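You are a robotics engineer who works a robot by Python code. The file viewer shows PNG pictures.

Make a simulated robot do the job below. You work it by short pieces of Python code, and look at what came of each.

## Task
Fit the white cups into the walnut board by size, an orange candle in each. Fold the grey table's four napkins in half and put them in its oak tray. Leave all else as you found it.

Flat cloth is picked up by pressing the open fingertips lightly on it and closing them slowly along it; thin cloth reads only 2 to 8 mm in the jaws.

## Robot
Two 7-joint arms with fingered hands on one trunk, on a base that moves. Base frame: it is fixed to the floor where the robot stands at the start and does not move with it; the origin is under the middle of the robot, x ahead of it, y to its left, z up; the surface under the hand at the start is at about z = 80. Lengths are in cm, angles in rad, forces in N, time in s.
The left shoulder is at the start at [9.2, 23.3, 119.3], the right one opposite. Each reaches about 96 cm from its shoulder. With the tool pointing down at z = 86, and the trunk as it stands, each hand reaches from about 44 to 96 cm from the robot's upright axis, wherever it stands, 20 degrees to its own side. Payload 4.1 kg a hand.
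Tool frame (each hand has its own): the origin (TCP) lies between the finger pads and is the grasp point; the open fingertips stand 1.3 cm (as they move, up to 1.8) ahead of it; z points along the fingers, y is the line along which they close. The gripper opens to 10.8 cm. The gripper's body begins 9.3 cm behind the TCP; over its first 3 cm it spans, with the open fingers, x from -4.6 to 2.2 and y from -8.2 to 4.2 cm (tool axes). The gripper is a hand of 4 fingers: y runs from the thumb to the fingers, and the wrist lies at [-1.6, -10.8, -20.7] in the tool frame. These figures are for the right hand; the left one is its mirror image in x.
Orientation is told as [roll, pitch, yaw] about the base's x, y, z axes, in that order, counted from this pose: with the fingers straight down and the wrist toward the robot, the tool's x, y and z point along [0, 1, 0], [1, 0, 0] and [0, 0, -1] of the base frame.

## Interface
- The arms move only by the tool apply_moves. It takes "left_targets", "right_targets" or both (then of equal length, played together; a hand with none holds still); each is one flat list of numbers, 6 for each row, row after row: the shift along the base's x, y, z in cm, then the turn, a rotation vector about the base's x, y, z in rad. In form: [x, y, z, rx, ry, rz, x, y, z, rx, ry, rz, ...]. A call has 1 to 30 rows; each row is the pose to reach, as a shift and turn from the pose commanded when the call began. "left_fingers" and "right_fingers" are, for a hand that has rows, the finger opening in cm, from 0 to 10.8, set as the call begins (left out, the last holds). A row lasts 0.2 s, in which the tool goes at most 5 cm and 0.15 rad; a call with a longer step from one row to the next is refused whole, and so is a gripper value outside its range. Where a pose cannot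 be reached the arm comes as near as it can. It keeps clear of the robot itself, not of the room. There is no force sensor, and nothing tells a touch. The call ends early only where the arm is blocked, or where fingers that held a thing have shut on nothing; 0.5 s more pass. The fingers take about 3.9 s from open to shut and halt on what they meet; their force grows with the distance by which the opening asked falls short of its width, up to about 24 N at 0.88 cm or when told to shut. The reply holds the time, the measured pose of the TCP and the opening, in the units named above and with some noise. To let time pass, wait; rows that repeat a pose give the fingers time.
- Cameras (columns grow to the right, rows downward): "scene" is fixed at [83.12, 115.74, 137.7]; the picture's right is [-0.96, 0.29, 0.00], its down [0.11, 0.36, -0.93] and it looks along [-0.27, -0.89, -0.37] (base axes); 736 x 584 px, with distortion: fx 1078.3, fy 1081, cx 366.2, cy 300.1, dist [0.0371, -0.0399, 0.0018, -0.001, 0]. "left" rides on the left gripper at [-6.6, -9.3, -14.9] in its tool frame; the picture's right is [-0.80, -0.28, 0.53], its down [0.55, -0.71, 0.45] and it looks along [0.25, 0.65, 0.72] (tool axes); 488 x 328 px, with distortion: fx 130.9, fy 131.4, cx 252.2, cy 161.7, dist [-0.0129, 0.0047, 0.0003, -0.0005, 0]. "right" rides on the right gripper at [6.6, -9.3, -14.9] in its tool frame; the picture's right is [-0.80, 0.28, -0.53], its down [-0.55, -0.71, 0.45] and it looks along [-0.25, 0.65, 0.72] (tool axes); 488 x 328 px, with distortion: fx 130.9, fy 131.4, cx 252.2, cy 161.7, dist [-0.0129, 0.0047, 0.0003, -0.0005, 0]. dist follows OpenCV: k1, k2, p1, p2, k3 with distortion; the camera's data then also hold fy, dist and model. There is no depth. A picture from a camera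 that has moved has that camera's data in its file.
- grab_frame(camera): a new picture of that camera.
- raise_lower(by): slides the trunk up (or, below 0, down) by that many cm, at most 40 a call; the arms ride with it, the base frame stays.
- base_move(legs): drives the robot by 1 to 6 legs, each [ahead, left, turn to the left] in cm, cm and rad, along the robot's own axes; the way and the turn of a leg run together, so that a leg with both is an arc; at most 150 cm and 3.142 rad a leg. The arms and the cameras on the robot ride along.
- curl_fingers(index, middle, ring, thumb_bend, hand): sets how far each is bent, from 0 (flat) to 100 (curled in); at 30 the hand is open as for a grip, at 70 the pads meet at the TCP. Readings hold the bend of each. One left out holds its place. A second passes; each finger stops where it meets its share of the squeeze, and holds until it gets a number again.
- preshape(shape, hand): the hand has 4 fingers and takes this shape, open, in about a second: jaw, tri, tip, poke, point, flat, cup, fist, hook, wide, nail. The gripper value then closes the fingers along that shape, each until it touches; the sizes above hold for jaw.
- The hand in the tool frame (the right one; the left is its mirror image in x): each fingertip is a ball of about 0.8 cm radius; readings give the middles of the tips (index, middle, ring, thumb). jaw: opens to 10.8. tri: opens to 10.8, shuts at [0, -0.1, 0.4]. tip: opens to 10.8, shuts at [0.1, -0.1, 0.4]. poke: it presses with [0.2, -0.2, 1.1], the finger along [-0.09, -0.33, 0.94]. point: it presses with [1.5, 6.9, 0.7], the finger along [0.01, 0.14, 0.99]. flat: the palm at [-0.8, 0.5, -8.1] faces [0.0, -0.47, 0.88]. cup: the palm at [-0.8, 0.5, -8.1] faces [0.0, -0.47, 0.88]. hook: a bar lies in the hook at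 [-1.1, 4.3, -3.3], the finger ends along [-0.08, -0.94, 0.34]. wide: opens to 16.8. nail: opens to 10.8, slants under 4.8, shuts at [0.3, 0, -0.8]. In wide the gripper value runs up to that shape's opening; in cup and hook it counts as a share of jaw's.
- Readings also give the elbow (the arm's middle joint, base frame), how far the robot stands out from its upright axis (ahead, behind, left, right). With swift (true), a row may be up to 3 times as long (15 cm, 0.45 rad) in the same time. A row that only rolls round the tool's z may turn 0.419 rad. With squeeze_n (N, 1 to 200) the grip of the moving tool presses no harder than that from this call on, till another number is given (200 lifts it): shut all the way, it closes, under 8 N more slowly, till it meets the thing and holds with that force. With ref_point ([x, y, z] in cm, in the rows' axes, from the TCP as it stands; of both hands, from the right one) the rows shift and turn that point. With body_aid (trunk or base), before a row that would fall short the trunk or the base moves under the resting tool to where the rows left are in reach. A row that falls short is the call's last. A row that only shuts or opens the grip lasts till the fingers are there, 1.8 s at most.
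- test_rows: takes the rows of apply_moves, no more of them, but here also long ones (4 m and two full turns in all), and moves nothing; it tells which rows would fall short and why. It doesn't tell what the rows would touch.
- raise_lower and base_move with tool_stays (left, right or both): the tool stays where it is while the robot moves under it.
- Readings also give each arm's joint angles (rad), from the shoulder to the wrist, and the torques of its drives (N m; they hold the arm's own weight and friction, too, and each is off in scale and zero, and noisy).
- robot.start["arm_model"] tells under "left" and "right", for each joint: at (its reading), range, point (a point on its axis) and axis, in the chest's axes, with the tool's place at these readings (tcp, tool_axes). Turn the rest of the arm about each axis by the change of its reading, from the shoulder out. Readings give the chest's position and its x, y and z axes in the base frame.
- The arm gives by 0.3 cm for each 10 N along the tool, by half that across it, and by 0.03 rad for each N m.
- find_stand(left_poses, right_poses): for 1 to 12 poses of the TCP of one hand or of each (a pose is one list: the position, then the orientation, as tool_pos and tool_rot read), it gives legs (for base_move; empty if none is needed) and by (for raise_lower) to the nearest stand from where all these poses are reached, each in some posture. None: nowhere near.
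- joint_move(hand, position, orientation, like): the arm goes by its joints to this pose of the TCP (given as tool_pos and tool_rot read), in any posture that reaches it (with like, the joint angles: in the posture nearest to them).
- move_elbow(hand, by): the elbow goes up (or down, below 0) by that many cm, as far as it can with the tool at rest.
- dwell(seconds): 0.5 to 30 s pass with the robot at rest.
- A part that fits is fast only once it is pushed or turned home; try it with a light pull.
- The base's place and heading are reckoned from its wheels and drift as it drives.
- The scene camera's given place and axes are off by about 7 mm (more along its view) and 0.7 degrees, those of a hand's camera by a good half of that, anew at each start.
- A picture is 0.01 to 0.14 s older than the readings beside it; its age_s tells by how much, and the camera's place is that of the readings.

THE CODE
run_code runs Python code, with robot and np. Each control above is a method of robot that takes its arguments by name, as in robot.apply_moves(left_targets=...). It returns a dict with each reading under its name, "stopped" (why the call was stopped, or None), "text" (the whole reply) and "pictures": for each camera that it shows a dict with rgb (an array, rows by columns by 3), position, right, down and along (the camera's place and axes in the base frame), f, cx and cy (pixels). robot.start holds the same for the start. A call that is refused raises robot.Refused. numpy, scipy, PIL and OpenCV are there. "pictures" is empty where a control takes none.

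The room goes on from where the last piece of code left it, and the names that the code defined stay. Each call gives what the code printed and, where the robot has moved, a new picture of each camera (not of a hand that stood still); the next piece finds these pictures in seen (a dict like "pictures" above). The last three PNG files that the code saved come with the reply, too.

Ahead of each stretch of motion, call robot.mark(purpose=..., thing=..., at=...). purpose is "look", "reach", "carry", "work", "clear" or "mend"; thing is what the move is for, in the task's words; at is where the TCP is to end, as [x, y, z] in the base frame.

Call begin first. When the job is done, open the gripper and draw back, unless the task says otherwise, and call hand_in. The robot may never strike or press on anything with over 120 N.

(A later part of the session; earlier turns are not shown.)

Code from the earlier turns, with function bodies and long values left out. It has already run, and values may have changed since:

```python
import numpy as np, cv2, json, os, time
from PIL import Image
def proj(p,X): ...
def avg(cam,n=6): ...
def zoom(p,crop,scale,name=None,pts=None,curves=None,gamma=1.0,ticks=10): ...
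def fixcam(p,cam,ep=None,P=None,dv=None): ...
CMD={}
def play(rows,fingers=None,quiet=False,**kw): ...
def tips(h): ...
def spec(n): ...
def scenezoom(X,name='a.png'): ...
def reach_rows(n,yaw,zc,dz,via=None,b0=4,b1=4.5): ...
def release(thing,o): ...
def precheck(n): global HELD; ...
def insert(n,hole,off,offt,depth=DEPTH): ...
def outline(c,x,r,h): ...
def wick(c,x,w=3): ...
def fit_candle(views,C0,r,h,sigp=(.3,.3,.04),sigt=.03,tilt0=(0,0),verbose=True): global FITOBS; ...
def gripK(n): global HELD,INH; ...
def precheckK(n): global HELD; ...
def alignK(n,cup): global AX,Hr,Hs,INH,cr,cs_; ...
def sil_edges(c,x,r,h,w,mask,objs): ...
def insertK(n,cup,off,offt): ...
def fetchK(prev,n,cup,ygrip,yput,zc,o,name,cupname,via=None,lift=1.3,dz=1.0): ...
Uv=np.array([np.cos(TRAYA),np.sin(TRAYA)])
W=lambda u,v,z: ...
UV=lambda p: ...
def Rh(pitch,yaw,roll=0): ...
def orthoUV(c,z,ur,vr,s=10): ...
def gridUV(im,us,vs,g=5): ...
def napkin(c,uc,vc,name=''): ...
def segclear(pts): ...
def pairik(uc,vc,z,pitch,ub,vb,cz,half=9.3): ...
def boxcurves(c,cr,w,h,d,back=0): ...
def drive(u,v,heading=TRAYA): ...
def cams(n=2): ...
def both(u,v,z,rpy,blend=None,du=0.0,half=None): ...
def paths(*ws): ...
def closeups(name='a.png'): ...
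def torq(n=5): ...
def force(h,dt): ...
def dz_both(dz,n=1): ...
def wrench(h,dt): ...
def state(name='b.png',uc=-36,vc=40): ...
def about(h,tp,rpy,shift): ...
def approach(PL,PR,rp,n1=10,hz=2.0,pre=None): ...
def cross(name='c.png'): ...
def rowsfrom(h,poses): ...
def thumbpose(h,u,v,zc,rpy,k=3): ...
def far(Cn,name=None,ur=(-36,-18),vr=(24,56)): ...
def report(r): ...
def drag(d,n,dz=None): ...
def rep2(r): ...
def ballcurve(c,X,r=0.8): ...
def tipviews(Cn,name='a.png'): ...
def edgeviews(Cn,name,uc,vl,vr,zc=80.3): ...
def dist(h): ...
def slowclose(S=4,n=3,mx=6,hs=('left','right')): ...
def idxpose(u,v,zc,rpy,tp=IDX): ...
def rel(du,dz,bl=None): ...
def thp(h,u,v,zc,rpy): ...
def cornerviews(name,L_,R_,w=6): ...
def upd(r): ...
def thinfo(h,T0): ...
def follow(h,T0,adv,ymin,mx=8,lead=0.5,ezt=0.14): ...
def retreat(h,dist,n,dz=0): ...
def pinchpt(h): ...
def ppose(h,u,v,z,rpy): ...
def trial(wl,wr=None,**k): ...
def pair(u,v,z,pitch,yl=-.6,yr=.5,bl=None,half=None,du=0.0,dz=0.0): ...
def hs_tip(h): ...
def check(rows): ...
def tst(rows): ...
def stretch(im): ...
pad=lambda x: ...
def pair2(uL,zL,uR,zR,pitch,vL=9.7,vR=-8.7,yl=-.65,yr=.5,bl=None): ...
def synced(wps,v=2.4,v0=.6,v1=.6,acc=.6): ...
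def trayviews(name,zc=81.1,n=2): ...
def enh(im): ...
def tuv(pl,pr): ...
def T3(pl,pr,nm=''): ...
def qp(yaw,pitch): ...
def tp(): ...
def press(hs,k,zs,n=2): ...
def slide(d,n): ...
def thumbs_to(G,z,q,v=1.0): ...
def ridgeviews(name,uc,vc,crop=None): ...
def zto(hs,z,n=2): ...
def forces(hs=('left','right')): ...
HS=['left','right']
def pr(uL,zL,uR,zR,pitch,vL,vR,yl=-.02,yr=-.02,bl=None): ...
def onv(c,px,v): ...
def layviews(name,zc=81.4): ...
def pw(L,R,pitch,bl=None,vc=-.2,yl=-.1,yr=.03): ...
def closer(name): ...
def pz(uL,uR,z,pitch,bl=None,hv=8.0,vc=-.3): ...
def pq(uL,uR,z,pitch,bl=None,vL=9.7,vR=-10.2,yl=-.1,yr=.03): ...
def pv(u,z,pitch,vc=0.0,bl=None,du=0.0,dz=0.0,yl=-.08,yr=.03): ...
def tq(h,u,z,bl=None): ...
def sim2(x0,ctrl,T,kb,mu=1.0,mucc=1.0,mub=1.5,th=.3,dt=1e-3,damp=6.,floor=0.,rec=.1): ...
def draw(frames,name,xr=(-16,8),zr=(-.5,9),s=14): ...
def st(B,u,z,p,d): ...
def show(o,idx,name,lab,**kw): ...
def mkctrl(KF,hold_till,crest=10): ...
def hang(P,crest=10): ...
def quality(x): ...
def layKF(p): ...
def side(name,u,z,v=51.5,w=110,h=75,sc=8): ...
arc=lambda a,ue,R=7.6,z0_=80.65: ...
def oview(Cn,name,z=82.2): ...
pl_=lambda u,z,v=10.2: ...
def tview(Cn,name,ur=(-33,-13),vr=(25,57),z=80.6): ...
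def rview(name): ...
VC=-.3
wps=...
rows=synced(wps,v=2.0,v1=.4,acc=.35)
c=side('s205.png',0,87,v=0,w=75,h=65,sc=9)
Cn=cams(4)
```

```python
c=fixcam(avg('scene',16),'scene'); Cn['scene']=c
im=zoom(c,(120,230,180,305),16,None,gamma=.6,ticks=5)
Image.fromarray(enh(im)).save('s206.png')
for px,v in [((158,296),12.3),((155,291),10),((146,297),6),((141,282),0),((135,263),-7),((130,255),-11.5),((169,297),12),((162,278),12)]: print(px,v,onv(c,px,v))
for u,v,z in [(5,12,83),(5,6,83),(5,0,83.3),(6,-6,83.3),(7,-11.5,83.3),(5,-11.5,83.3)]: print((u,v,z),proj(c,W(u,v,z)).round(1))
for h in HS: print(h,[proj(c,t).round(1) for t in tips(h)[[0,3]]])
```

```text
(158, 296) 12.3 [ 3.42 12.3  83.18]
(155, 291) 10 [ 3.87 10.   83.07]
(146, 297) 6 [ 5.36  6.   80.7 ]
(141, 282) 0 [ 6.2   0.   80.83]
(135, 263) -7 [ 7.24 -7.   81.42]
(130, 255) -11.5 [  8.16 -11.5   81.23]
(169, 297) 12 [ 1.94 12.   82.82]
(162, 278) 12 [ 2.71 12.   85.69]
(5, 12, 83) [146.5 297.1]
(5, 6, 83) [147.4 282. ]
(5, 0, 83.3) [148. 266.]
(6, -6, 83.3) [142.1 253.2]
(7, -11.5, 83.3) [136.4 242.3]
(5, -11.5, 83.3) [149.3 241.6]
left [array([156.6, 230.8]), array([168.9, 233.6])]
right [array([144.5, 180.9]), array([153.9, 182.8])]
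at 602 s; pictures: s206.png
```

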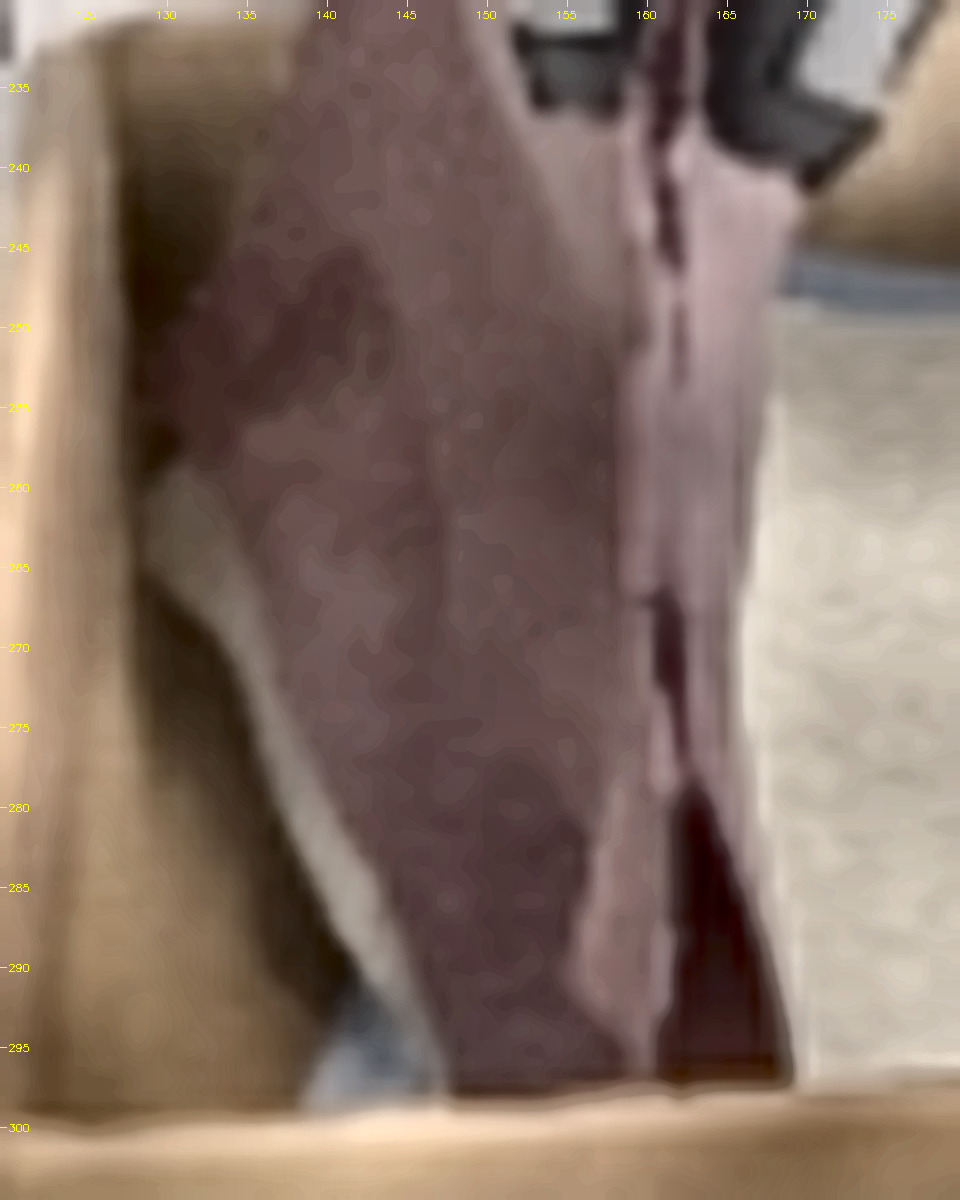

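```python
import cv2
c=fixcam(avg('scene',40),'scene'); Cn['scene']=c
x0,y0,x1,y1=122,200,176,302
a=c['rgb'][y0:y1,x0:x1].astype(float)
g=a[...,0]*.6+a[...,1]*.2+a[...,2]*.2
lo,hi=np.percentile(g,[3,62]); g2=np.clip((g-lo)/(hi-lo),0,1)
G=cv2.resize(g2,None,fx=11,fy=11,interpolation=cv2.INTER_CUBIC).clip(0,1)
s=(a[...,0]-a[...,1])/(a.sum(2)+1e-6); s=np.clip((s-0.02)/.14,0,1); S=cv2.resize(s,None,fx=11,fy=11,interpolation=cv2.INTER_CUBIC).clip(0,1)
im=np.concatenate([G,S],1); im=(np.stack([im]*3,2)*255).astype(np.uint8).copy()
for x in range(125,x1,10): cv2.putText(im,str(x),(int((x-x0+.5)*11)-12,14),0,.45,(255,255,0),1); cv2.line(im,(int((x-x0+.5)*11),18),(int((x-x0+.5)*11),28),(255,255,0))
for y in range(210,y1,10): cv2.putText(im,str(y),(0,int((y-y0+.5)*11)+4),0,.45,(255,255,0),1)
Image.fromarray(im).save('s207.png')
```

```text
at 602 s; pictures: s207.png
```

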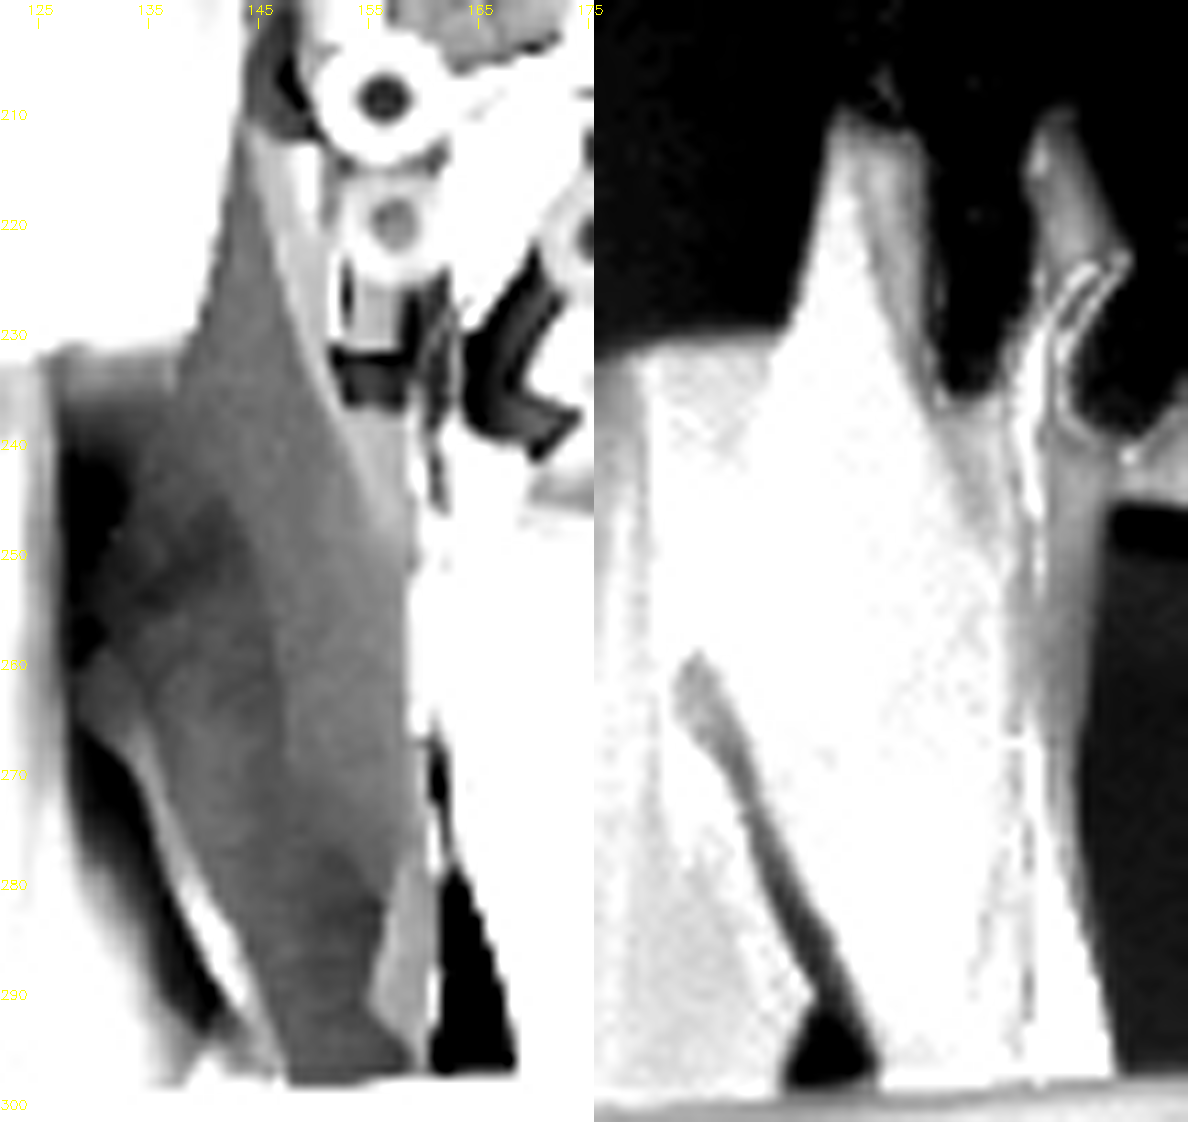

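```python
k=dict(vc=VC,yl=0,yr=.1)
wps=[pw((3.7,91.7),(5.2,93.4),.35,.4,**k),pw((3.4,90.4),(5.0,92.0),.35,.5,**k),pw((2.1,89.2),(3.9,90.6),.32,.6,**k),
     pw((.7,87.8),(2.3,88.8),.26,.6,**k),pw((-.4,86.7),(.9,87.2),.2,.4,**k),pw((-.9,86.1),(0,86.2),.15,None,**k)]
rows=synced(wps,v=1.1,v0=.4,v1=.4,acc=.3); print(len(rows['left'])); ok=tst(rows); check(rows)
if ok:
    robot.mark(purpose='work',thing='pink napkin',at=(CMD['right'][0]+rows['right'][-1,:3]).round(1).tolist())
    r=play(rows,quiet=True); tp()
    c=side('s208.png',0,85,v=0,w=75,h=55,sc=10)
    Cn=cams(4); Cn['scene']=c
    Image.fromarray(np.concatenate([enh(zoom(Cn['left'],(200,40,490,300),3,None,gamma=1.0)),enh(zoom(Cn['right'],(10,40,300,300),3,None,gamma=1.0))],1)).save('h208.png')
    oview(Cn,'o208.png',z=83.4)
```

```text
12
12 every row is in reach
{'left': 'umax 6.6 rim 4.7 cand 20.3', 'right': 'umax 8.2 rim 4.2 cand 21.8'} cams 7.8
left idx/th [([-0.1, 9.6], 86.22), ([-1.8, 9.8], 86.05)] d 1.72
right idx/th [([0.6, -9.9], 86.31), ([-0.8, -10.2], 86.08)] d 1.48
at 605 s; pictures: scene, right, left, s208.png, h208.png, o208.png
```

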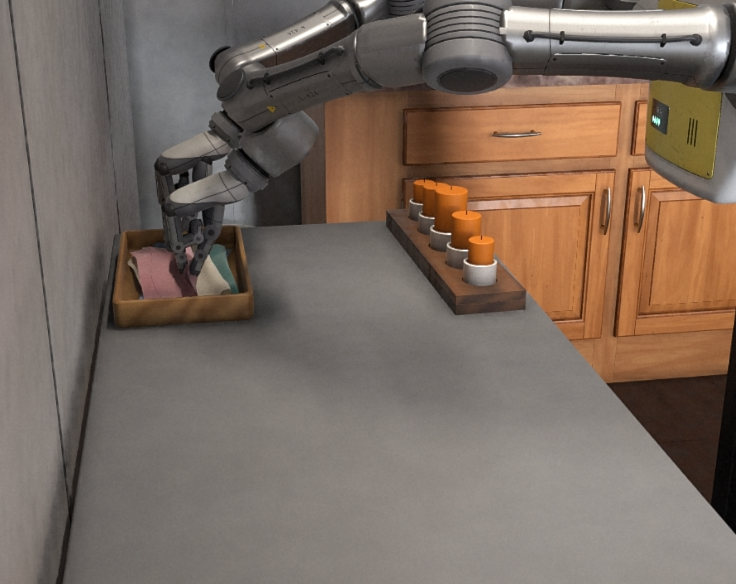

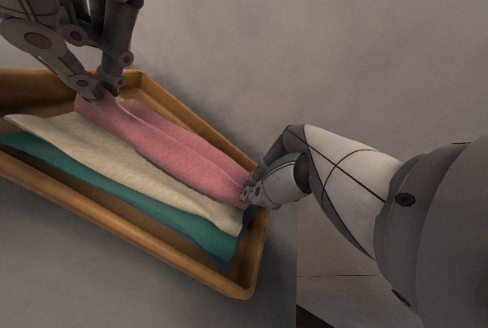

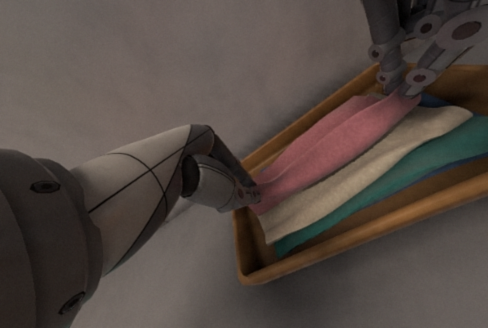

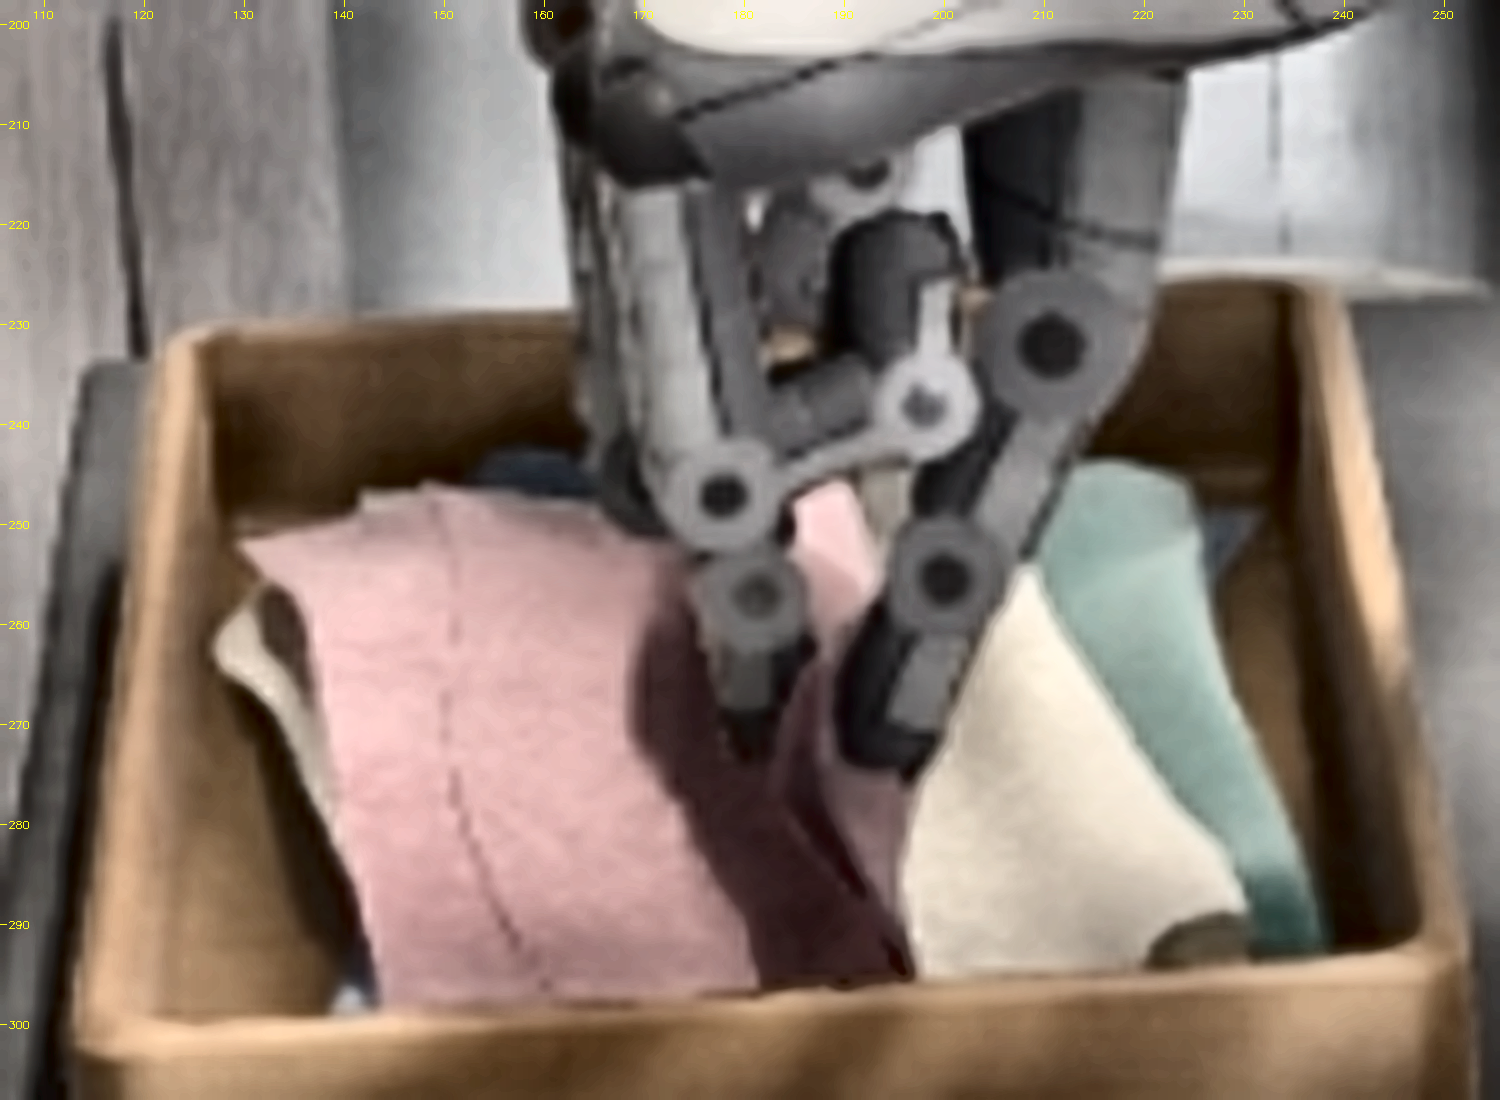

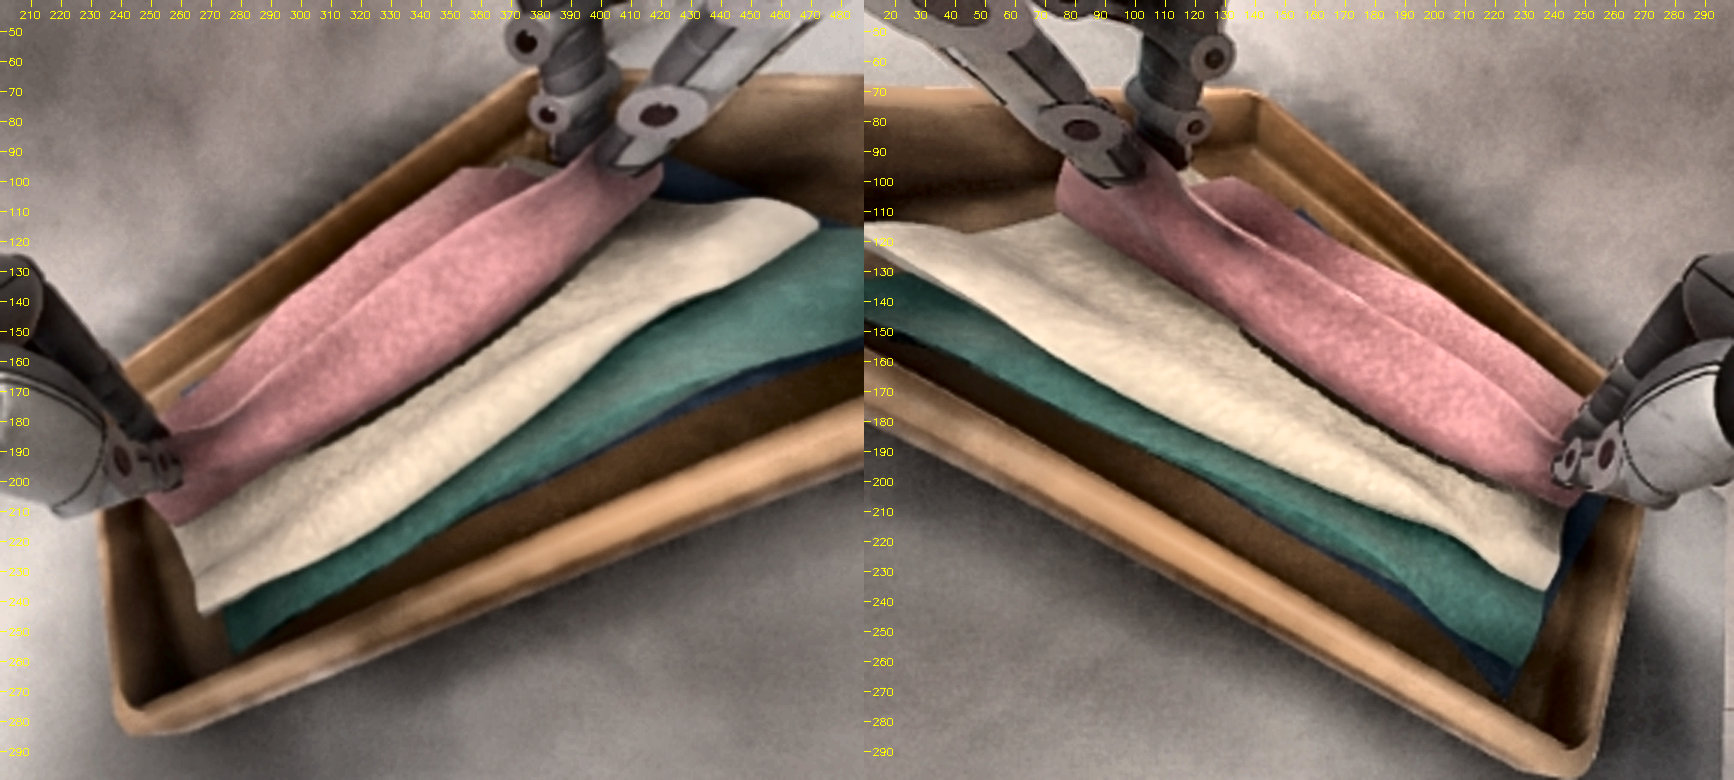

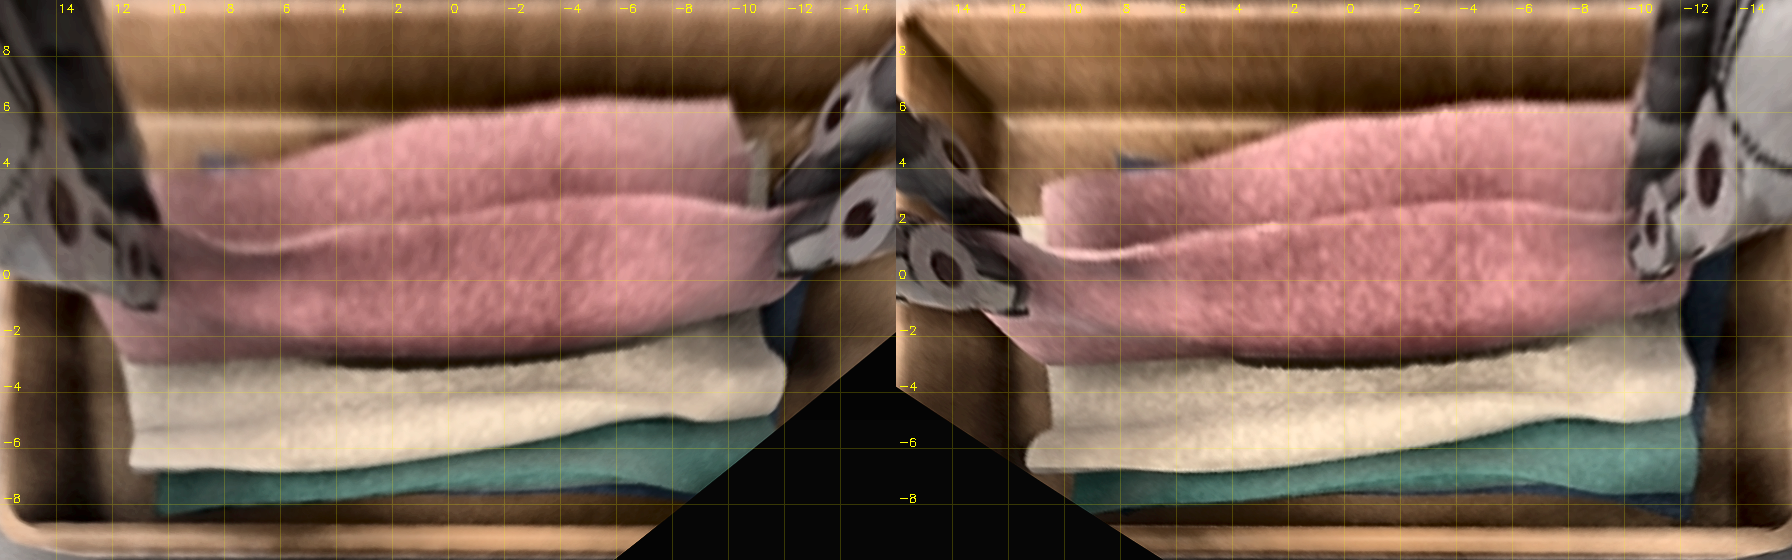

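```python
k=dict(vc=VC,yl=0,yr=.1)
wps=[pw((.2,88.6),(1.0,89.4),.2,1,**k),pw((2.2,92.2),(3.0,93.6),.3,.8,**k),pw((3.6,92.8),(4.8,94.2),.35,.5,**k),pw((4.7,92.6),(6.0,94.0),.35,None,**k)]
rows=synced(wps,v=1.6,v0=.5,v1=.4,acc=.4); print(len(rows['left'])); ok=tst(rows); check(rows)
def cview(name,box=(122,200,186,302),n=24):
    c=fixcam(avg('scene',n),'scene'); x0,y0,x1,y1=box
    a=c['rgb'][y0:y1,x0:x1].astype(float); g=a[...,0]*.6+a[...,1]*.2+a[...,2]*.2
    lo,hi=np.percentile(g,[3,62]); G=cv2.resize(np.clip((g-lo)/(hi-lo),0,1),None,fx=11,fy=11,interpolation=cv2.INTER_CUBIC).clip(0,1)
    A=cv2.resize((a/255)**.6,None,fx=11,fy=11,interpolation=cv2.INTER_CUBIC).clip(0,1)
    im=(np.concatenate([np.stack([G]*3,2),A],1)*255).astype(np.uint8).copy()
    for x in range(x0//5*5+5,x1,10): cv2.putText(im,str(x),(int((x-x0+.5)*11)-12,14),0,.45,(255,0,0),1); cv2.line(im,(int((x-x0+.5)*11),18),(int((x-x0+.5)*11),28),(255,0,0))
    for y in range(y0//10*10+10,y1,10): cv2.putText(im,str(y),(0,int((y-y0+.5)*11)+4),0,.45,(255,0,0),1)
    Image.fromarray(im).save(name); return c
if ok:
    robot.mark(purpose='mend',thing='pink napkin',at=(CMD['right'][0]+rows['right'][-1,:3]).round(1).tolist())
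    r=play(rows,quiet=True); tp()
    c=cview('s209.png')
    Cn=cams(4); Cn['scene']=c
    oview(Cn,'o209.png',z=83.4)
```

```text
9
9 every row is in reach
{'left': 'umax 7.8 rim 4.9 cand 20.9', 'right': 'umax 9.1 rim 4.5 cand 22.0'} cams 7.8
left idx/th [([5.5, 9.6], 92.83), ([3.9, 9.8], 92.33)] d 1.72
right idx/th [([6.6, -10.0], 94.25), ([5.2, -10.3], 93.74)] d 1.48
at 608 s; pictures: scene, right, left, s209.png, o209.png
```

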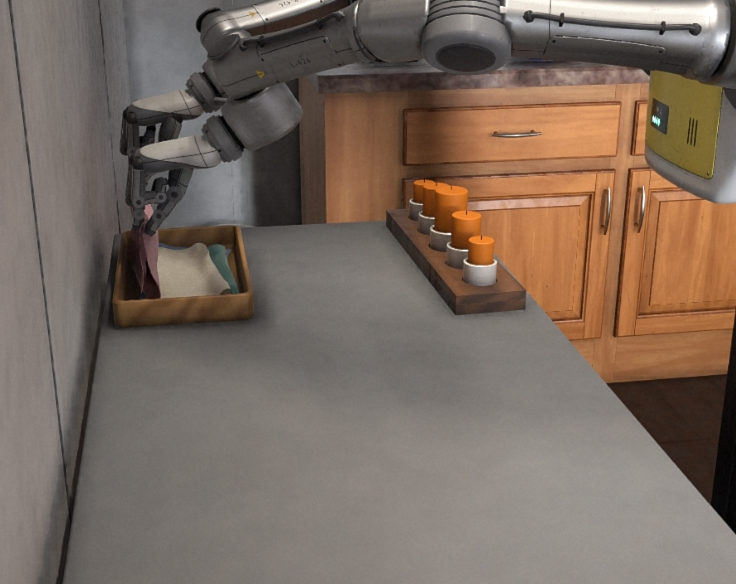

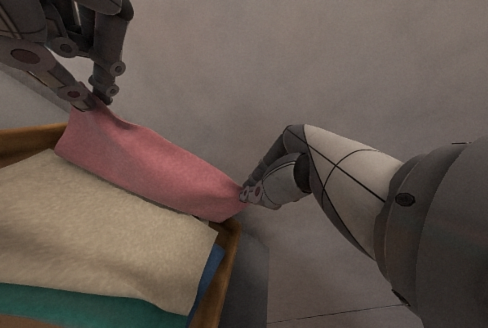

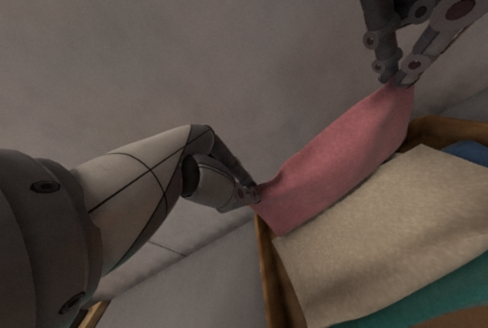

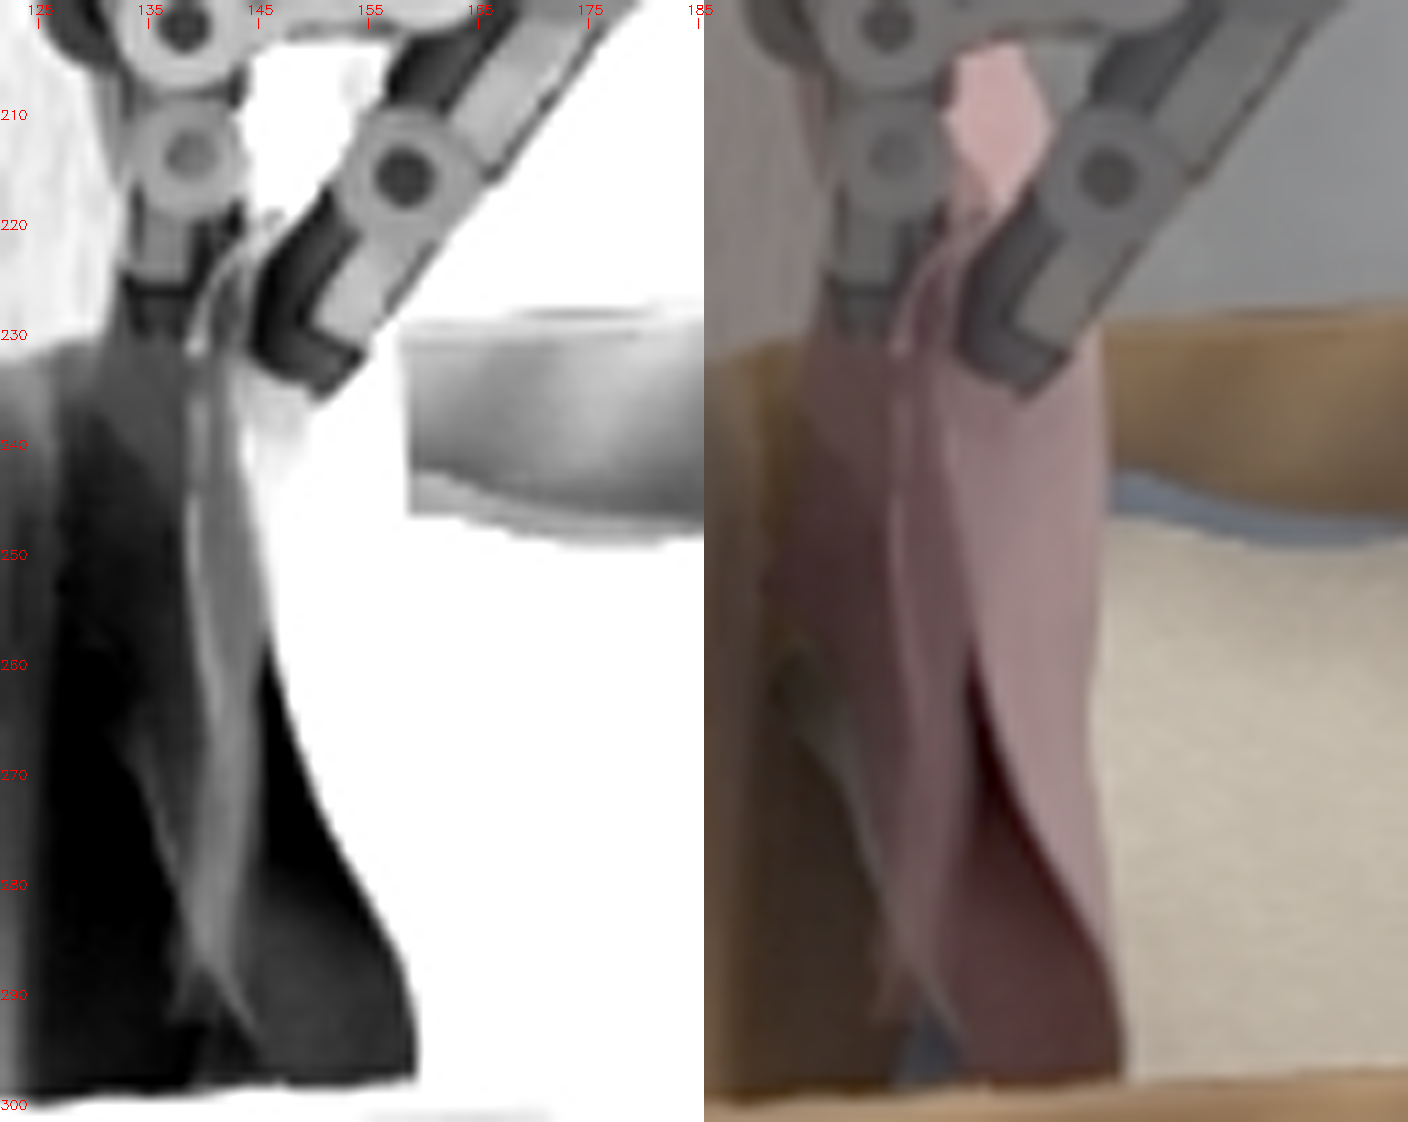

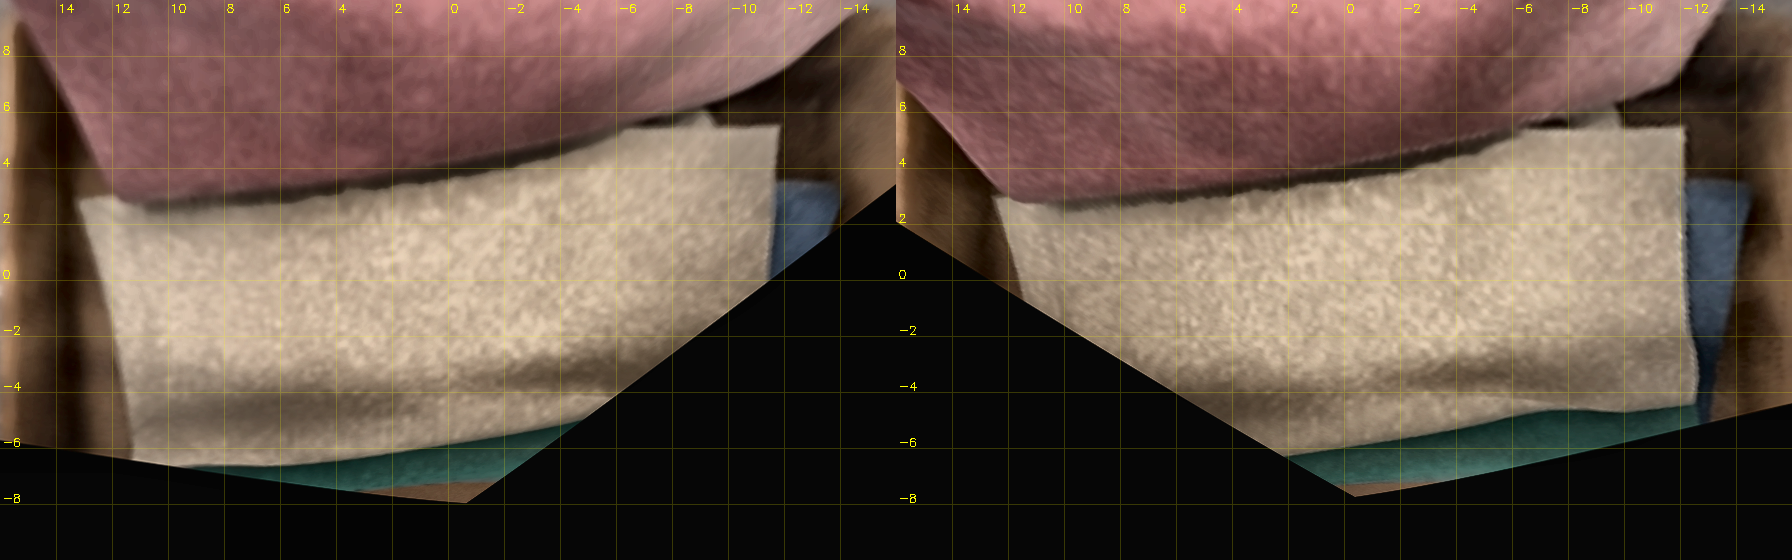

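```python
k=dict(vc=VC,yl=0,yr=.1)
wps=[pw((4.2,91.4),(6.0,92.9),.35,.4,**k),pw((3.8,90.2),(5.8,91.7),.35,.5,**k),pw((2.6,89.0),(4.7,90.4),.32,.6,**k),
     pw((1.1,87.6),(3.0,88.7),.26,.6,**k),pw((-.2,86.5),(1.3,87.1),.2,.4,**k),pw((-1.1,85.9),(-.1,86.0),.12,None,**k)]
rows=synced(wps,v=1.1,v0=.4,v1=.4,acc=.3); print(len(rows['left'])); ok=tst(rows); check(rows)
if ok:
    robot.mark(purpose='work',thing='pink napkin',at=(CMD['right'][0]+rows['right'][-1,:3]).round(1).tolist())
    r=play(rows,quiet=True); tp()
    c=side('s210.png',0,85,v=0,w=75,h=55,sc=10)
    Cn=cams(4); Cn['scene']=c
    oview(Cn,'o210.png',z=83.4)
```

```text
13
13 every row is in reach
{'left': 'umax 7.6 rim 4.6 cand 20.4', 'right': 'umax 9.1 rim 4.1 cand 22.2'} cams 7.8
left idx/th [([-0.2, 9.6], 86.03), ([-1.9, 9.8], 85.91)] d 1.72
right idx/th [([0.5, -9.9], 86.12), ([-0.9, -10.2], 85.94)] d 1.48
at 611 s; pictures: scene, right, left, s210.png, o210.png
```

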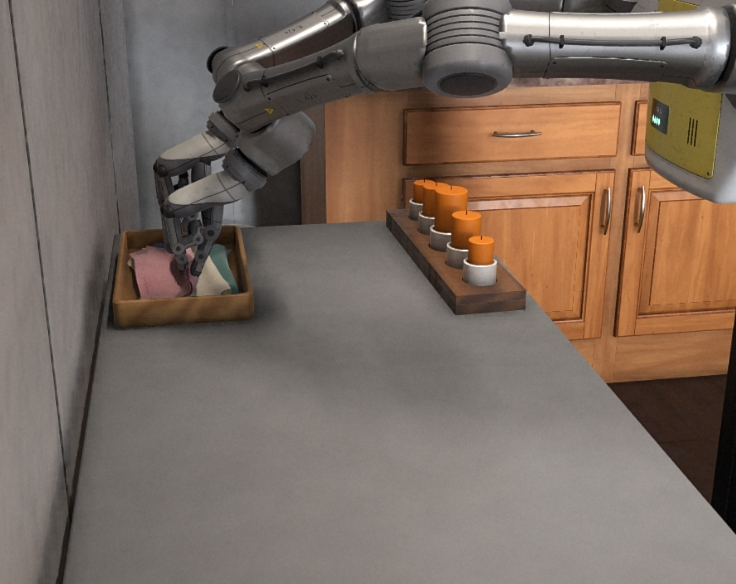

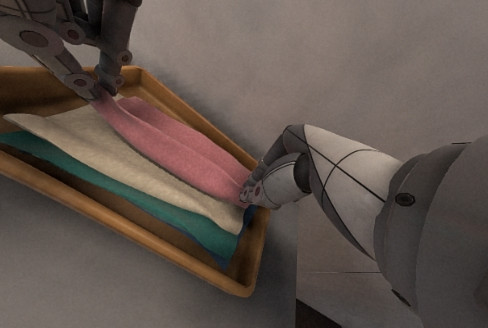

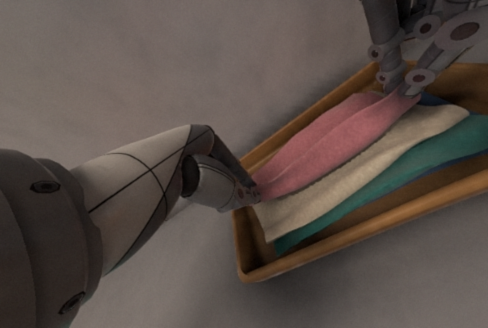

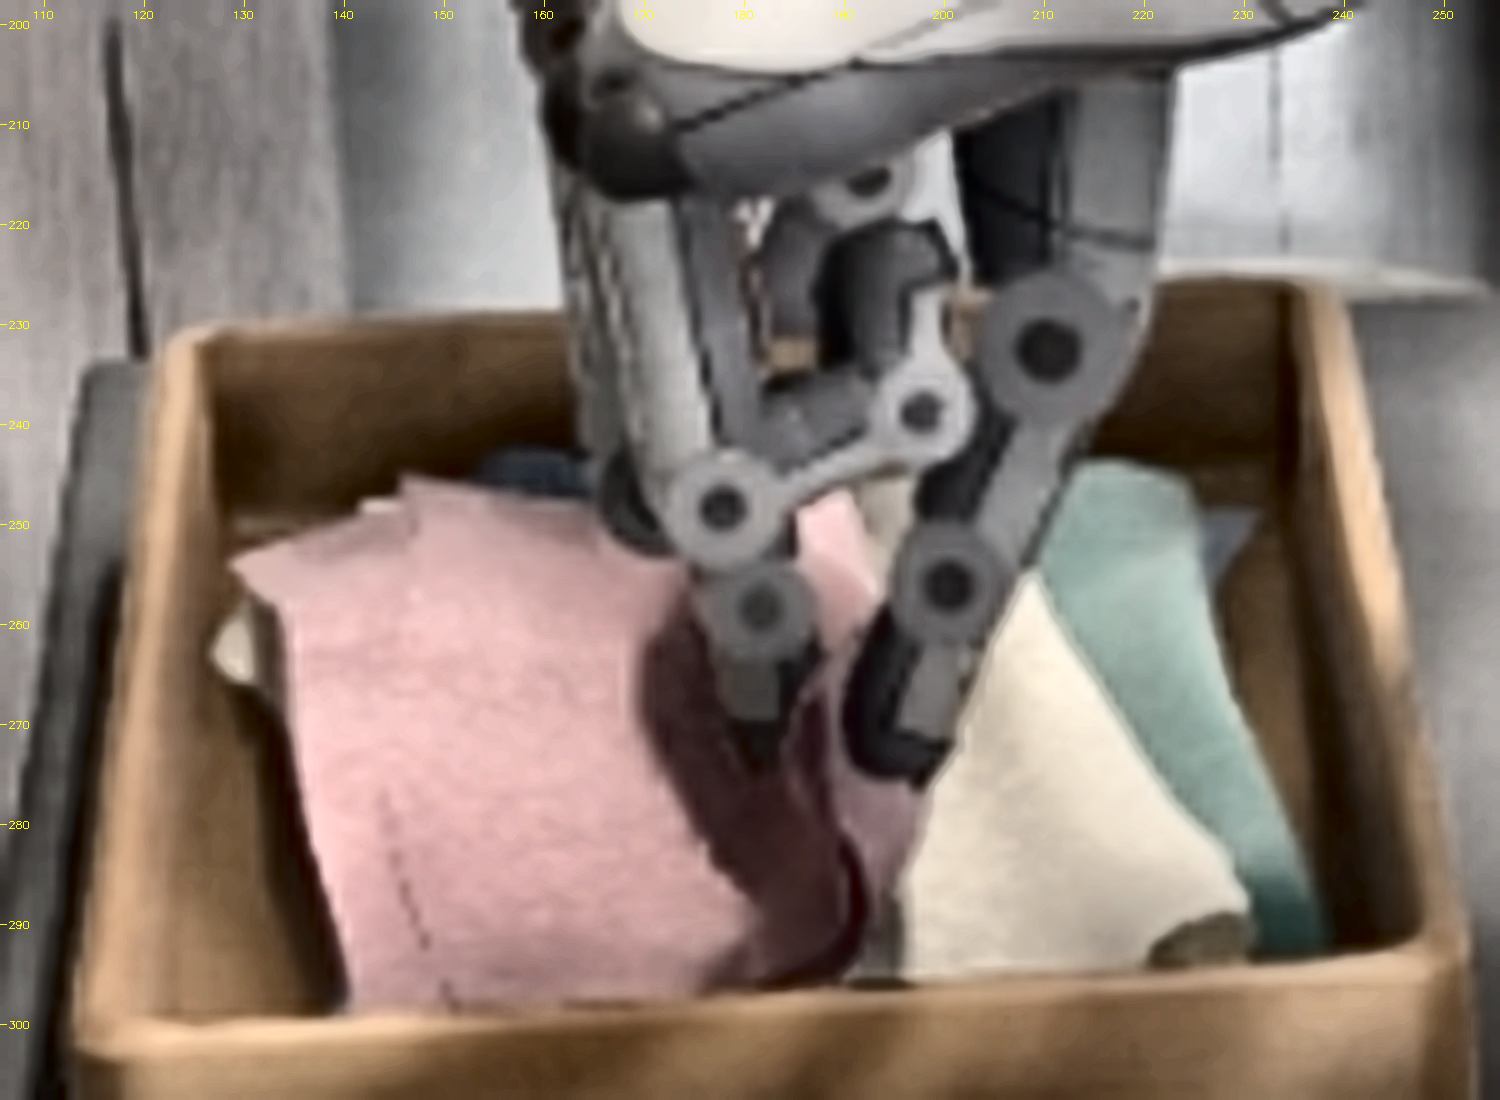

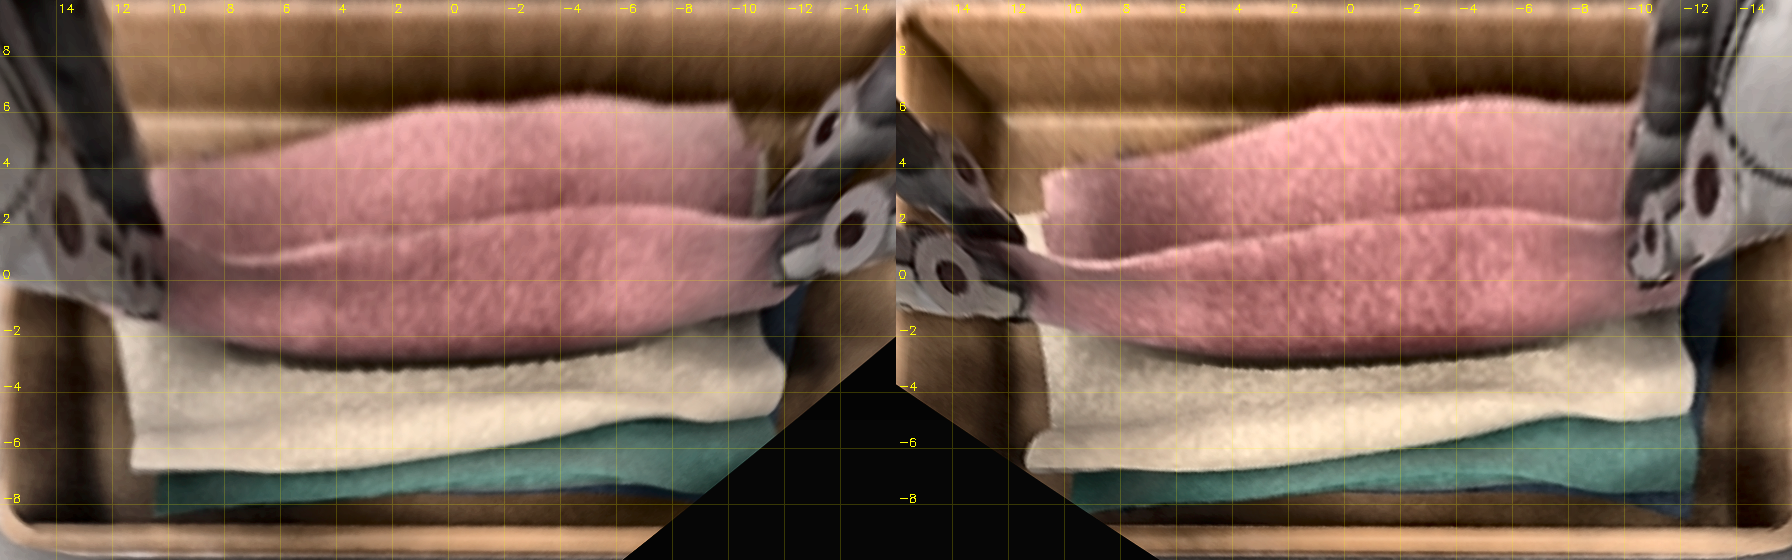

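```python
robot.mark(purpose='clear',thing='pink napkin',at=(CMD['right'][0]+np.r_[-Uv*.8,0]).round(1).tolist())
rows=slide({'left':(-1.0,0,-.2),'right':(-.8,0,-.2)},6)
r=play(rows,{'left':4.6,'right':4.6},quiet=True,squeeze_n=200); tp()
c=side('s211.png',0,85,v=0,w=75,h=55,sc=10)
Cn=cams(4); Cn['scene']=c
Image.fromarray(np.concatenate([enh(zoom(Cn['left'],(200,40,490,300),3,None,gamma=1.0)),enh(zoom(Cn['right'],(10,40,300,300),3,None,gamma=1.0))],1)).save('h211.png')
oview(Cn,'o211.png',z=83.4)
```

```text
left idx/th [([1.2, 9.8], 86.19), ([-5.0, 10.2], 85.58)] d 6.19
right idx/th [([2.4, -9.9], 86.2), ([-3.6, -10.8], 85.66)] d 6.17
at 613 s; pictures: scene, right, left, s211.png, h211.png, o211.png
```

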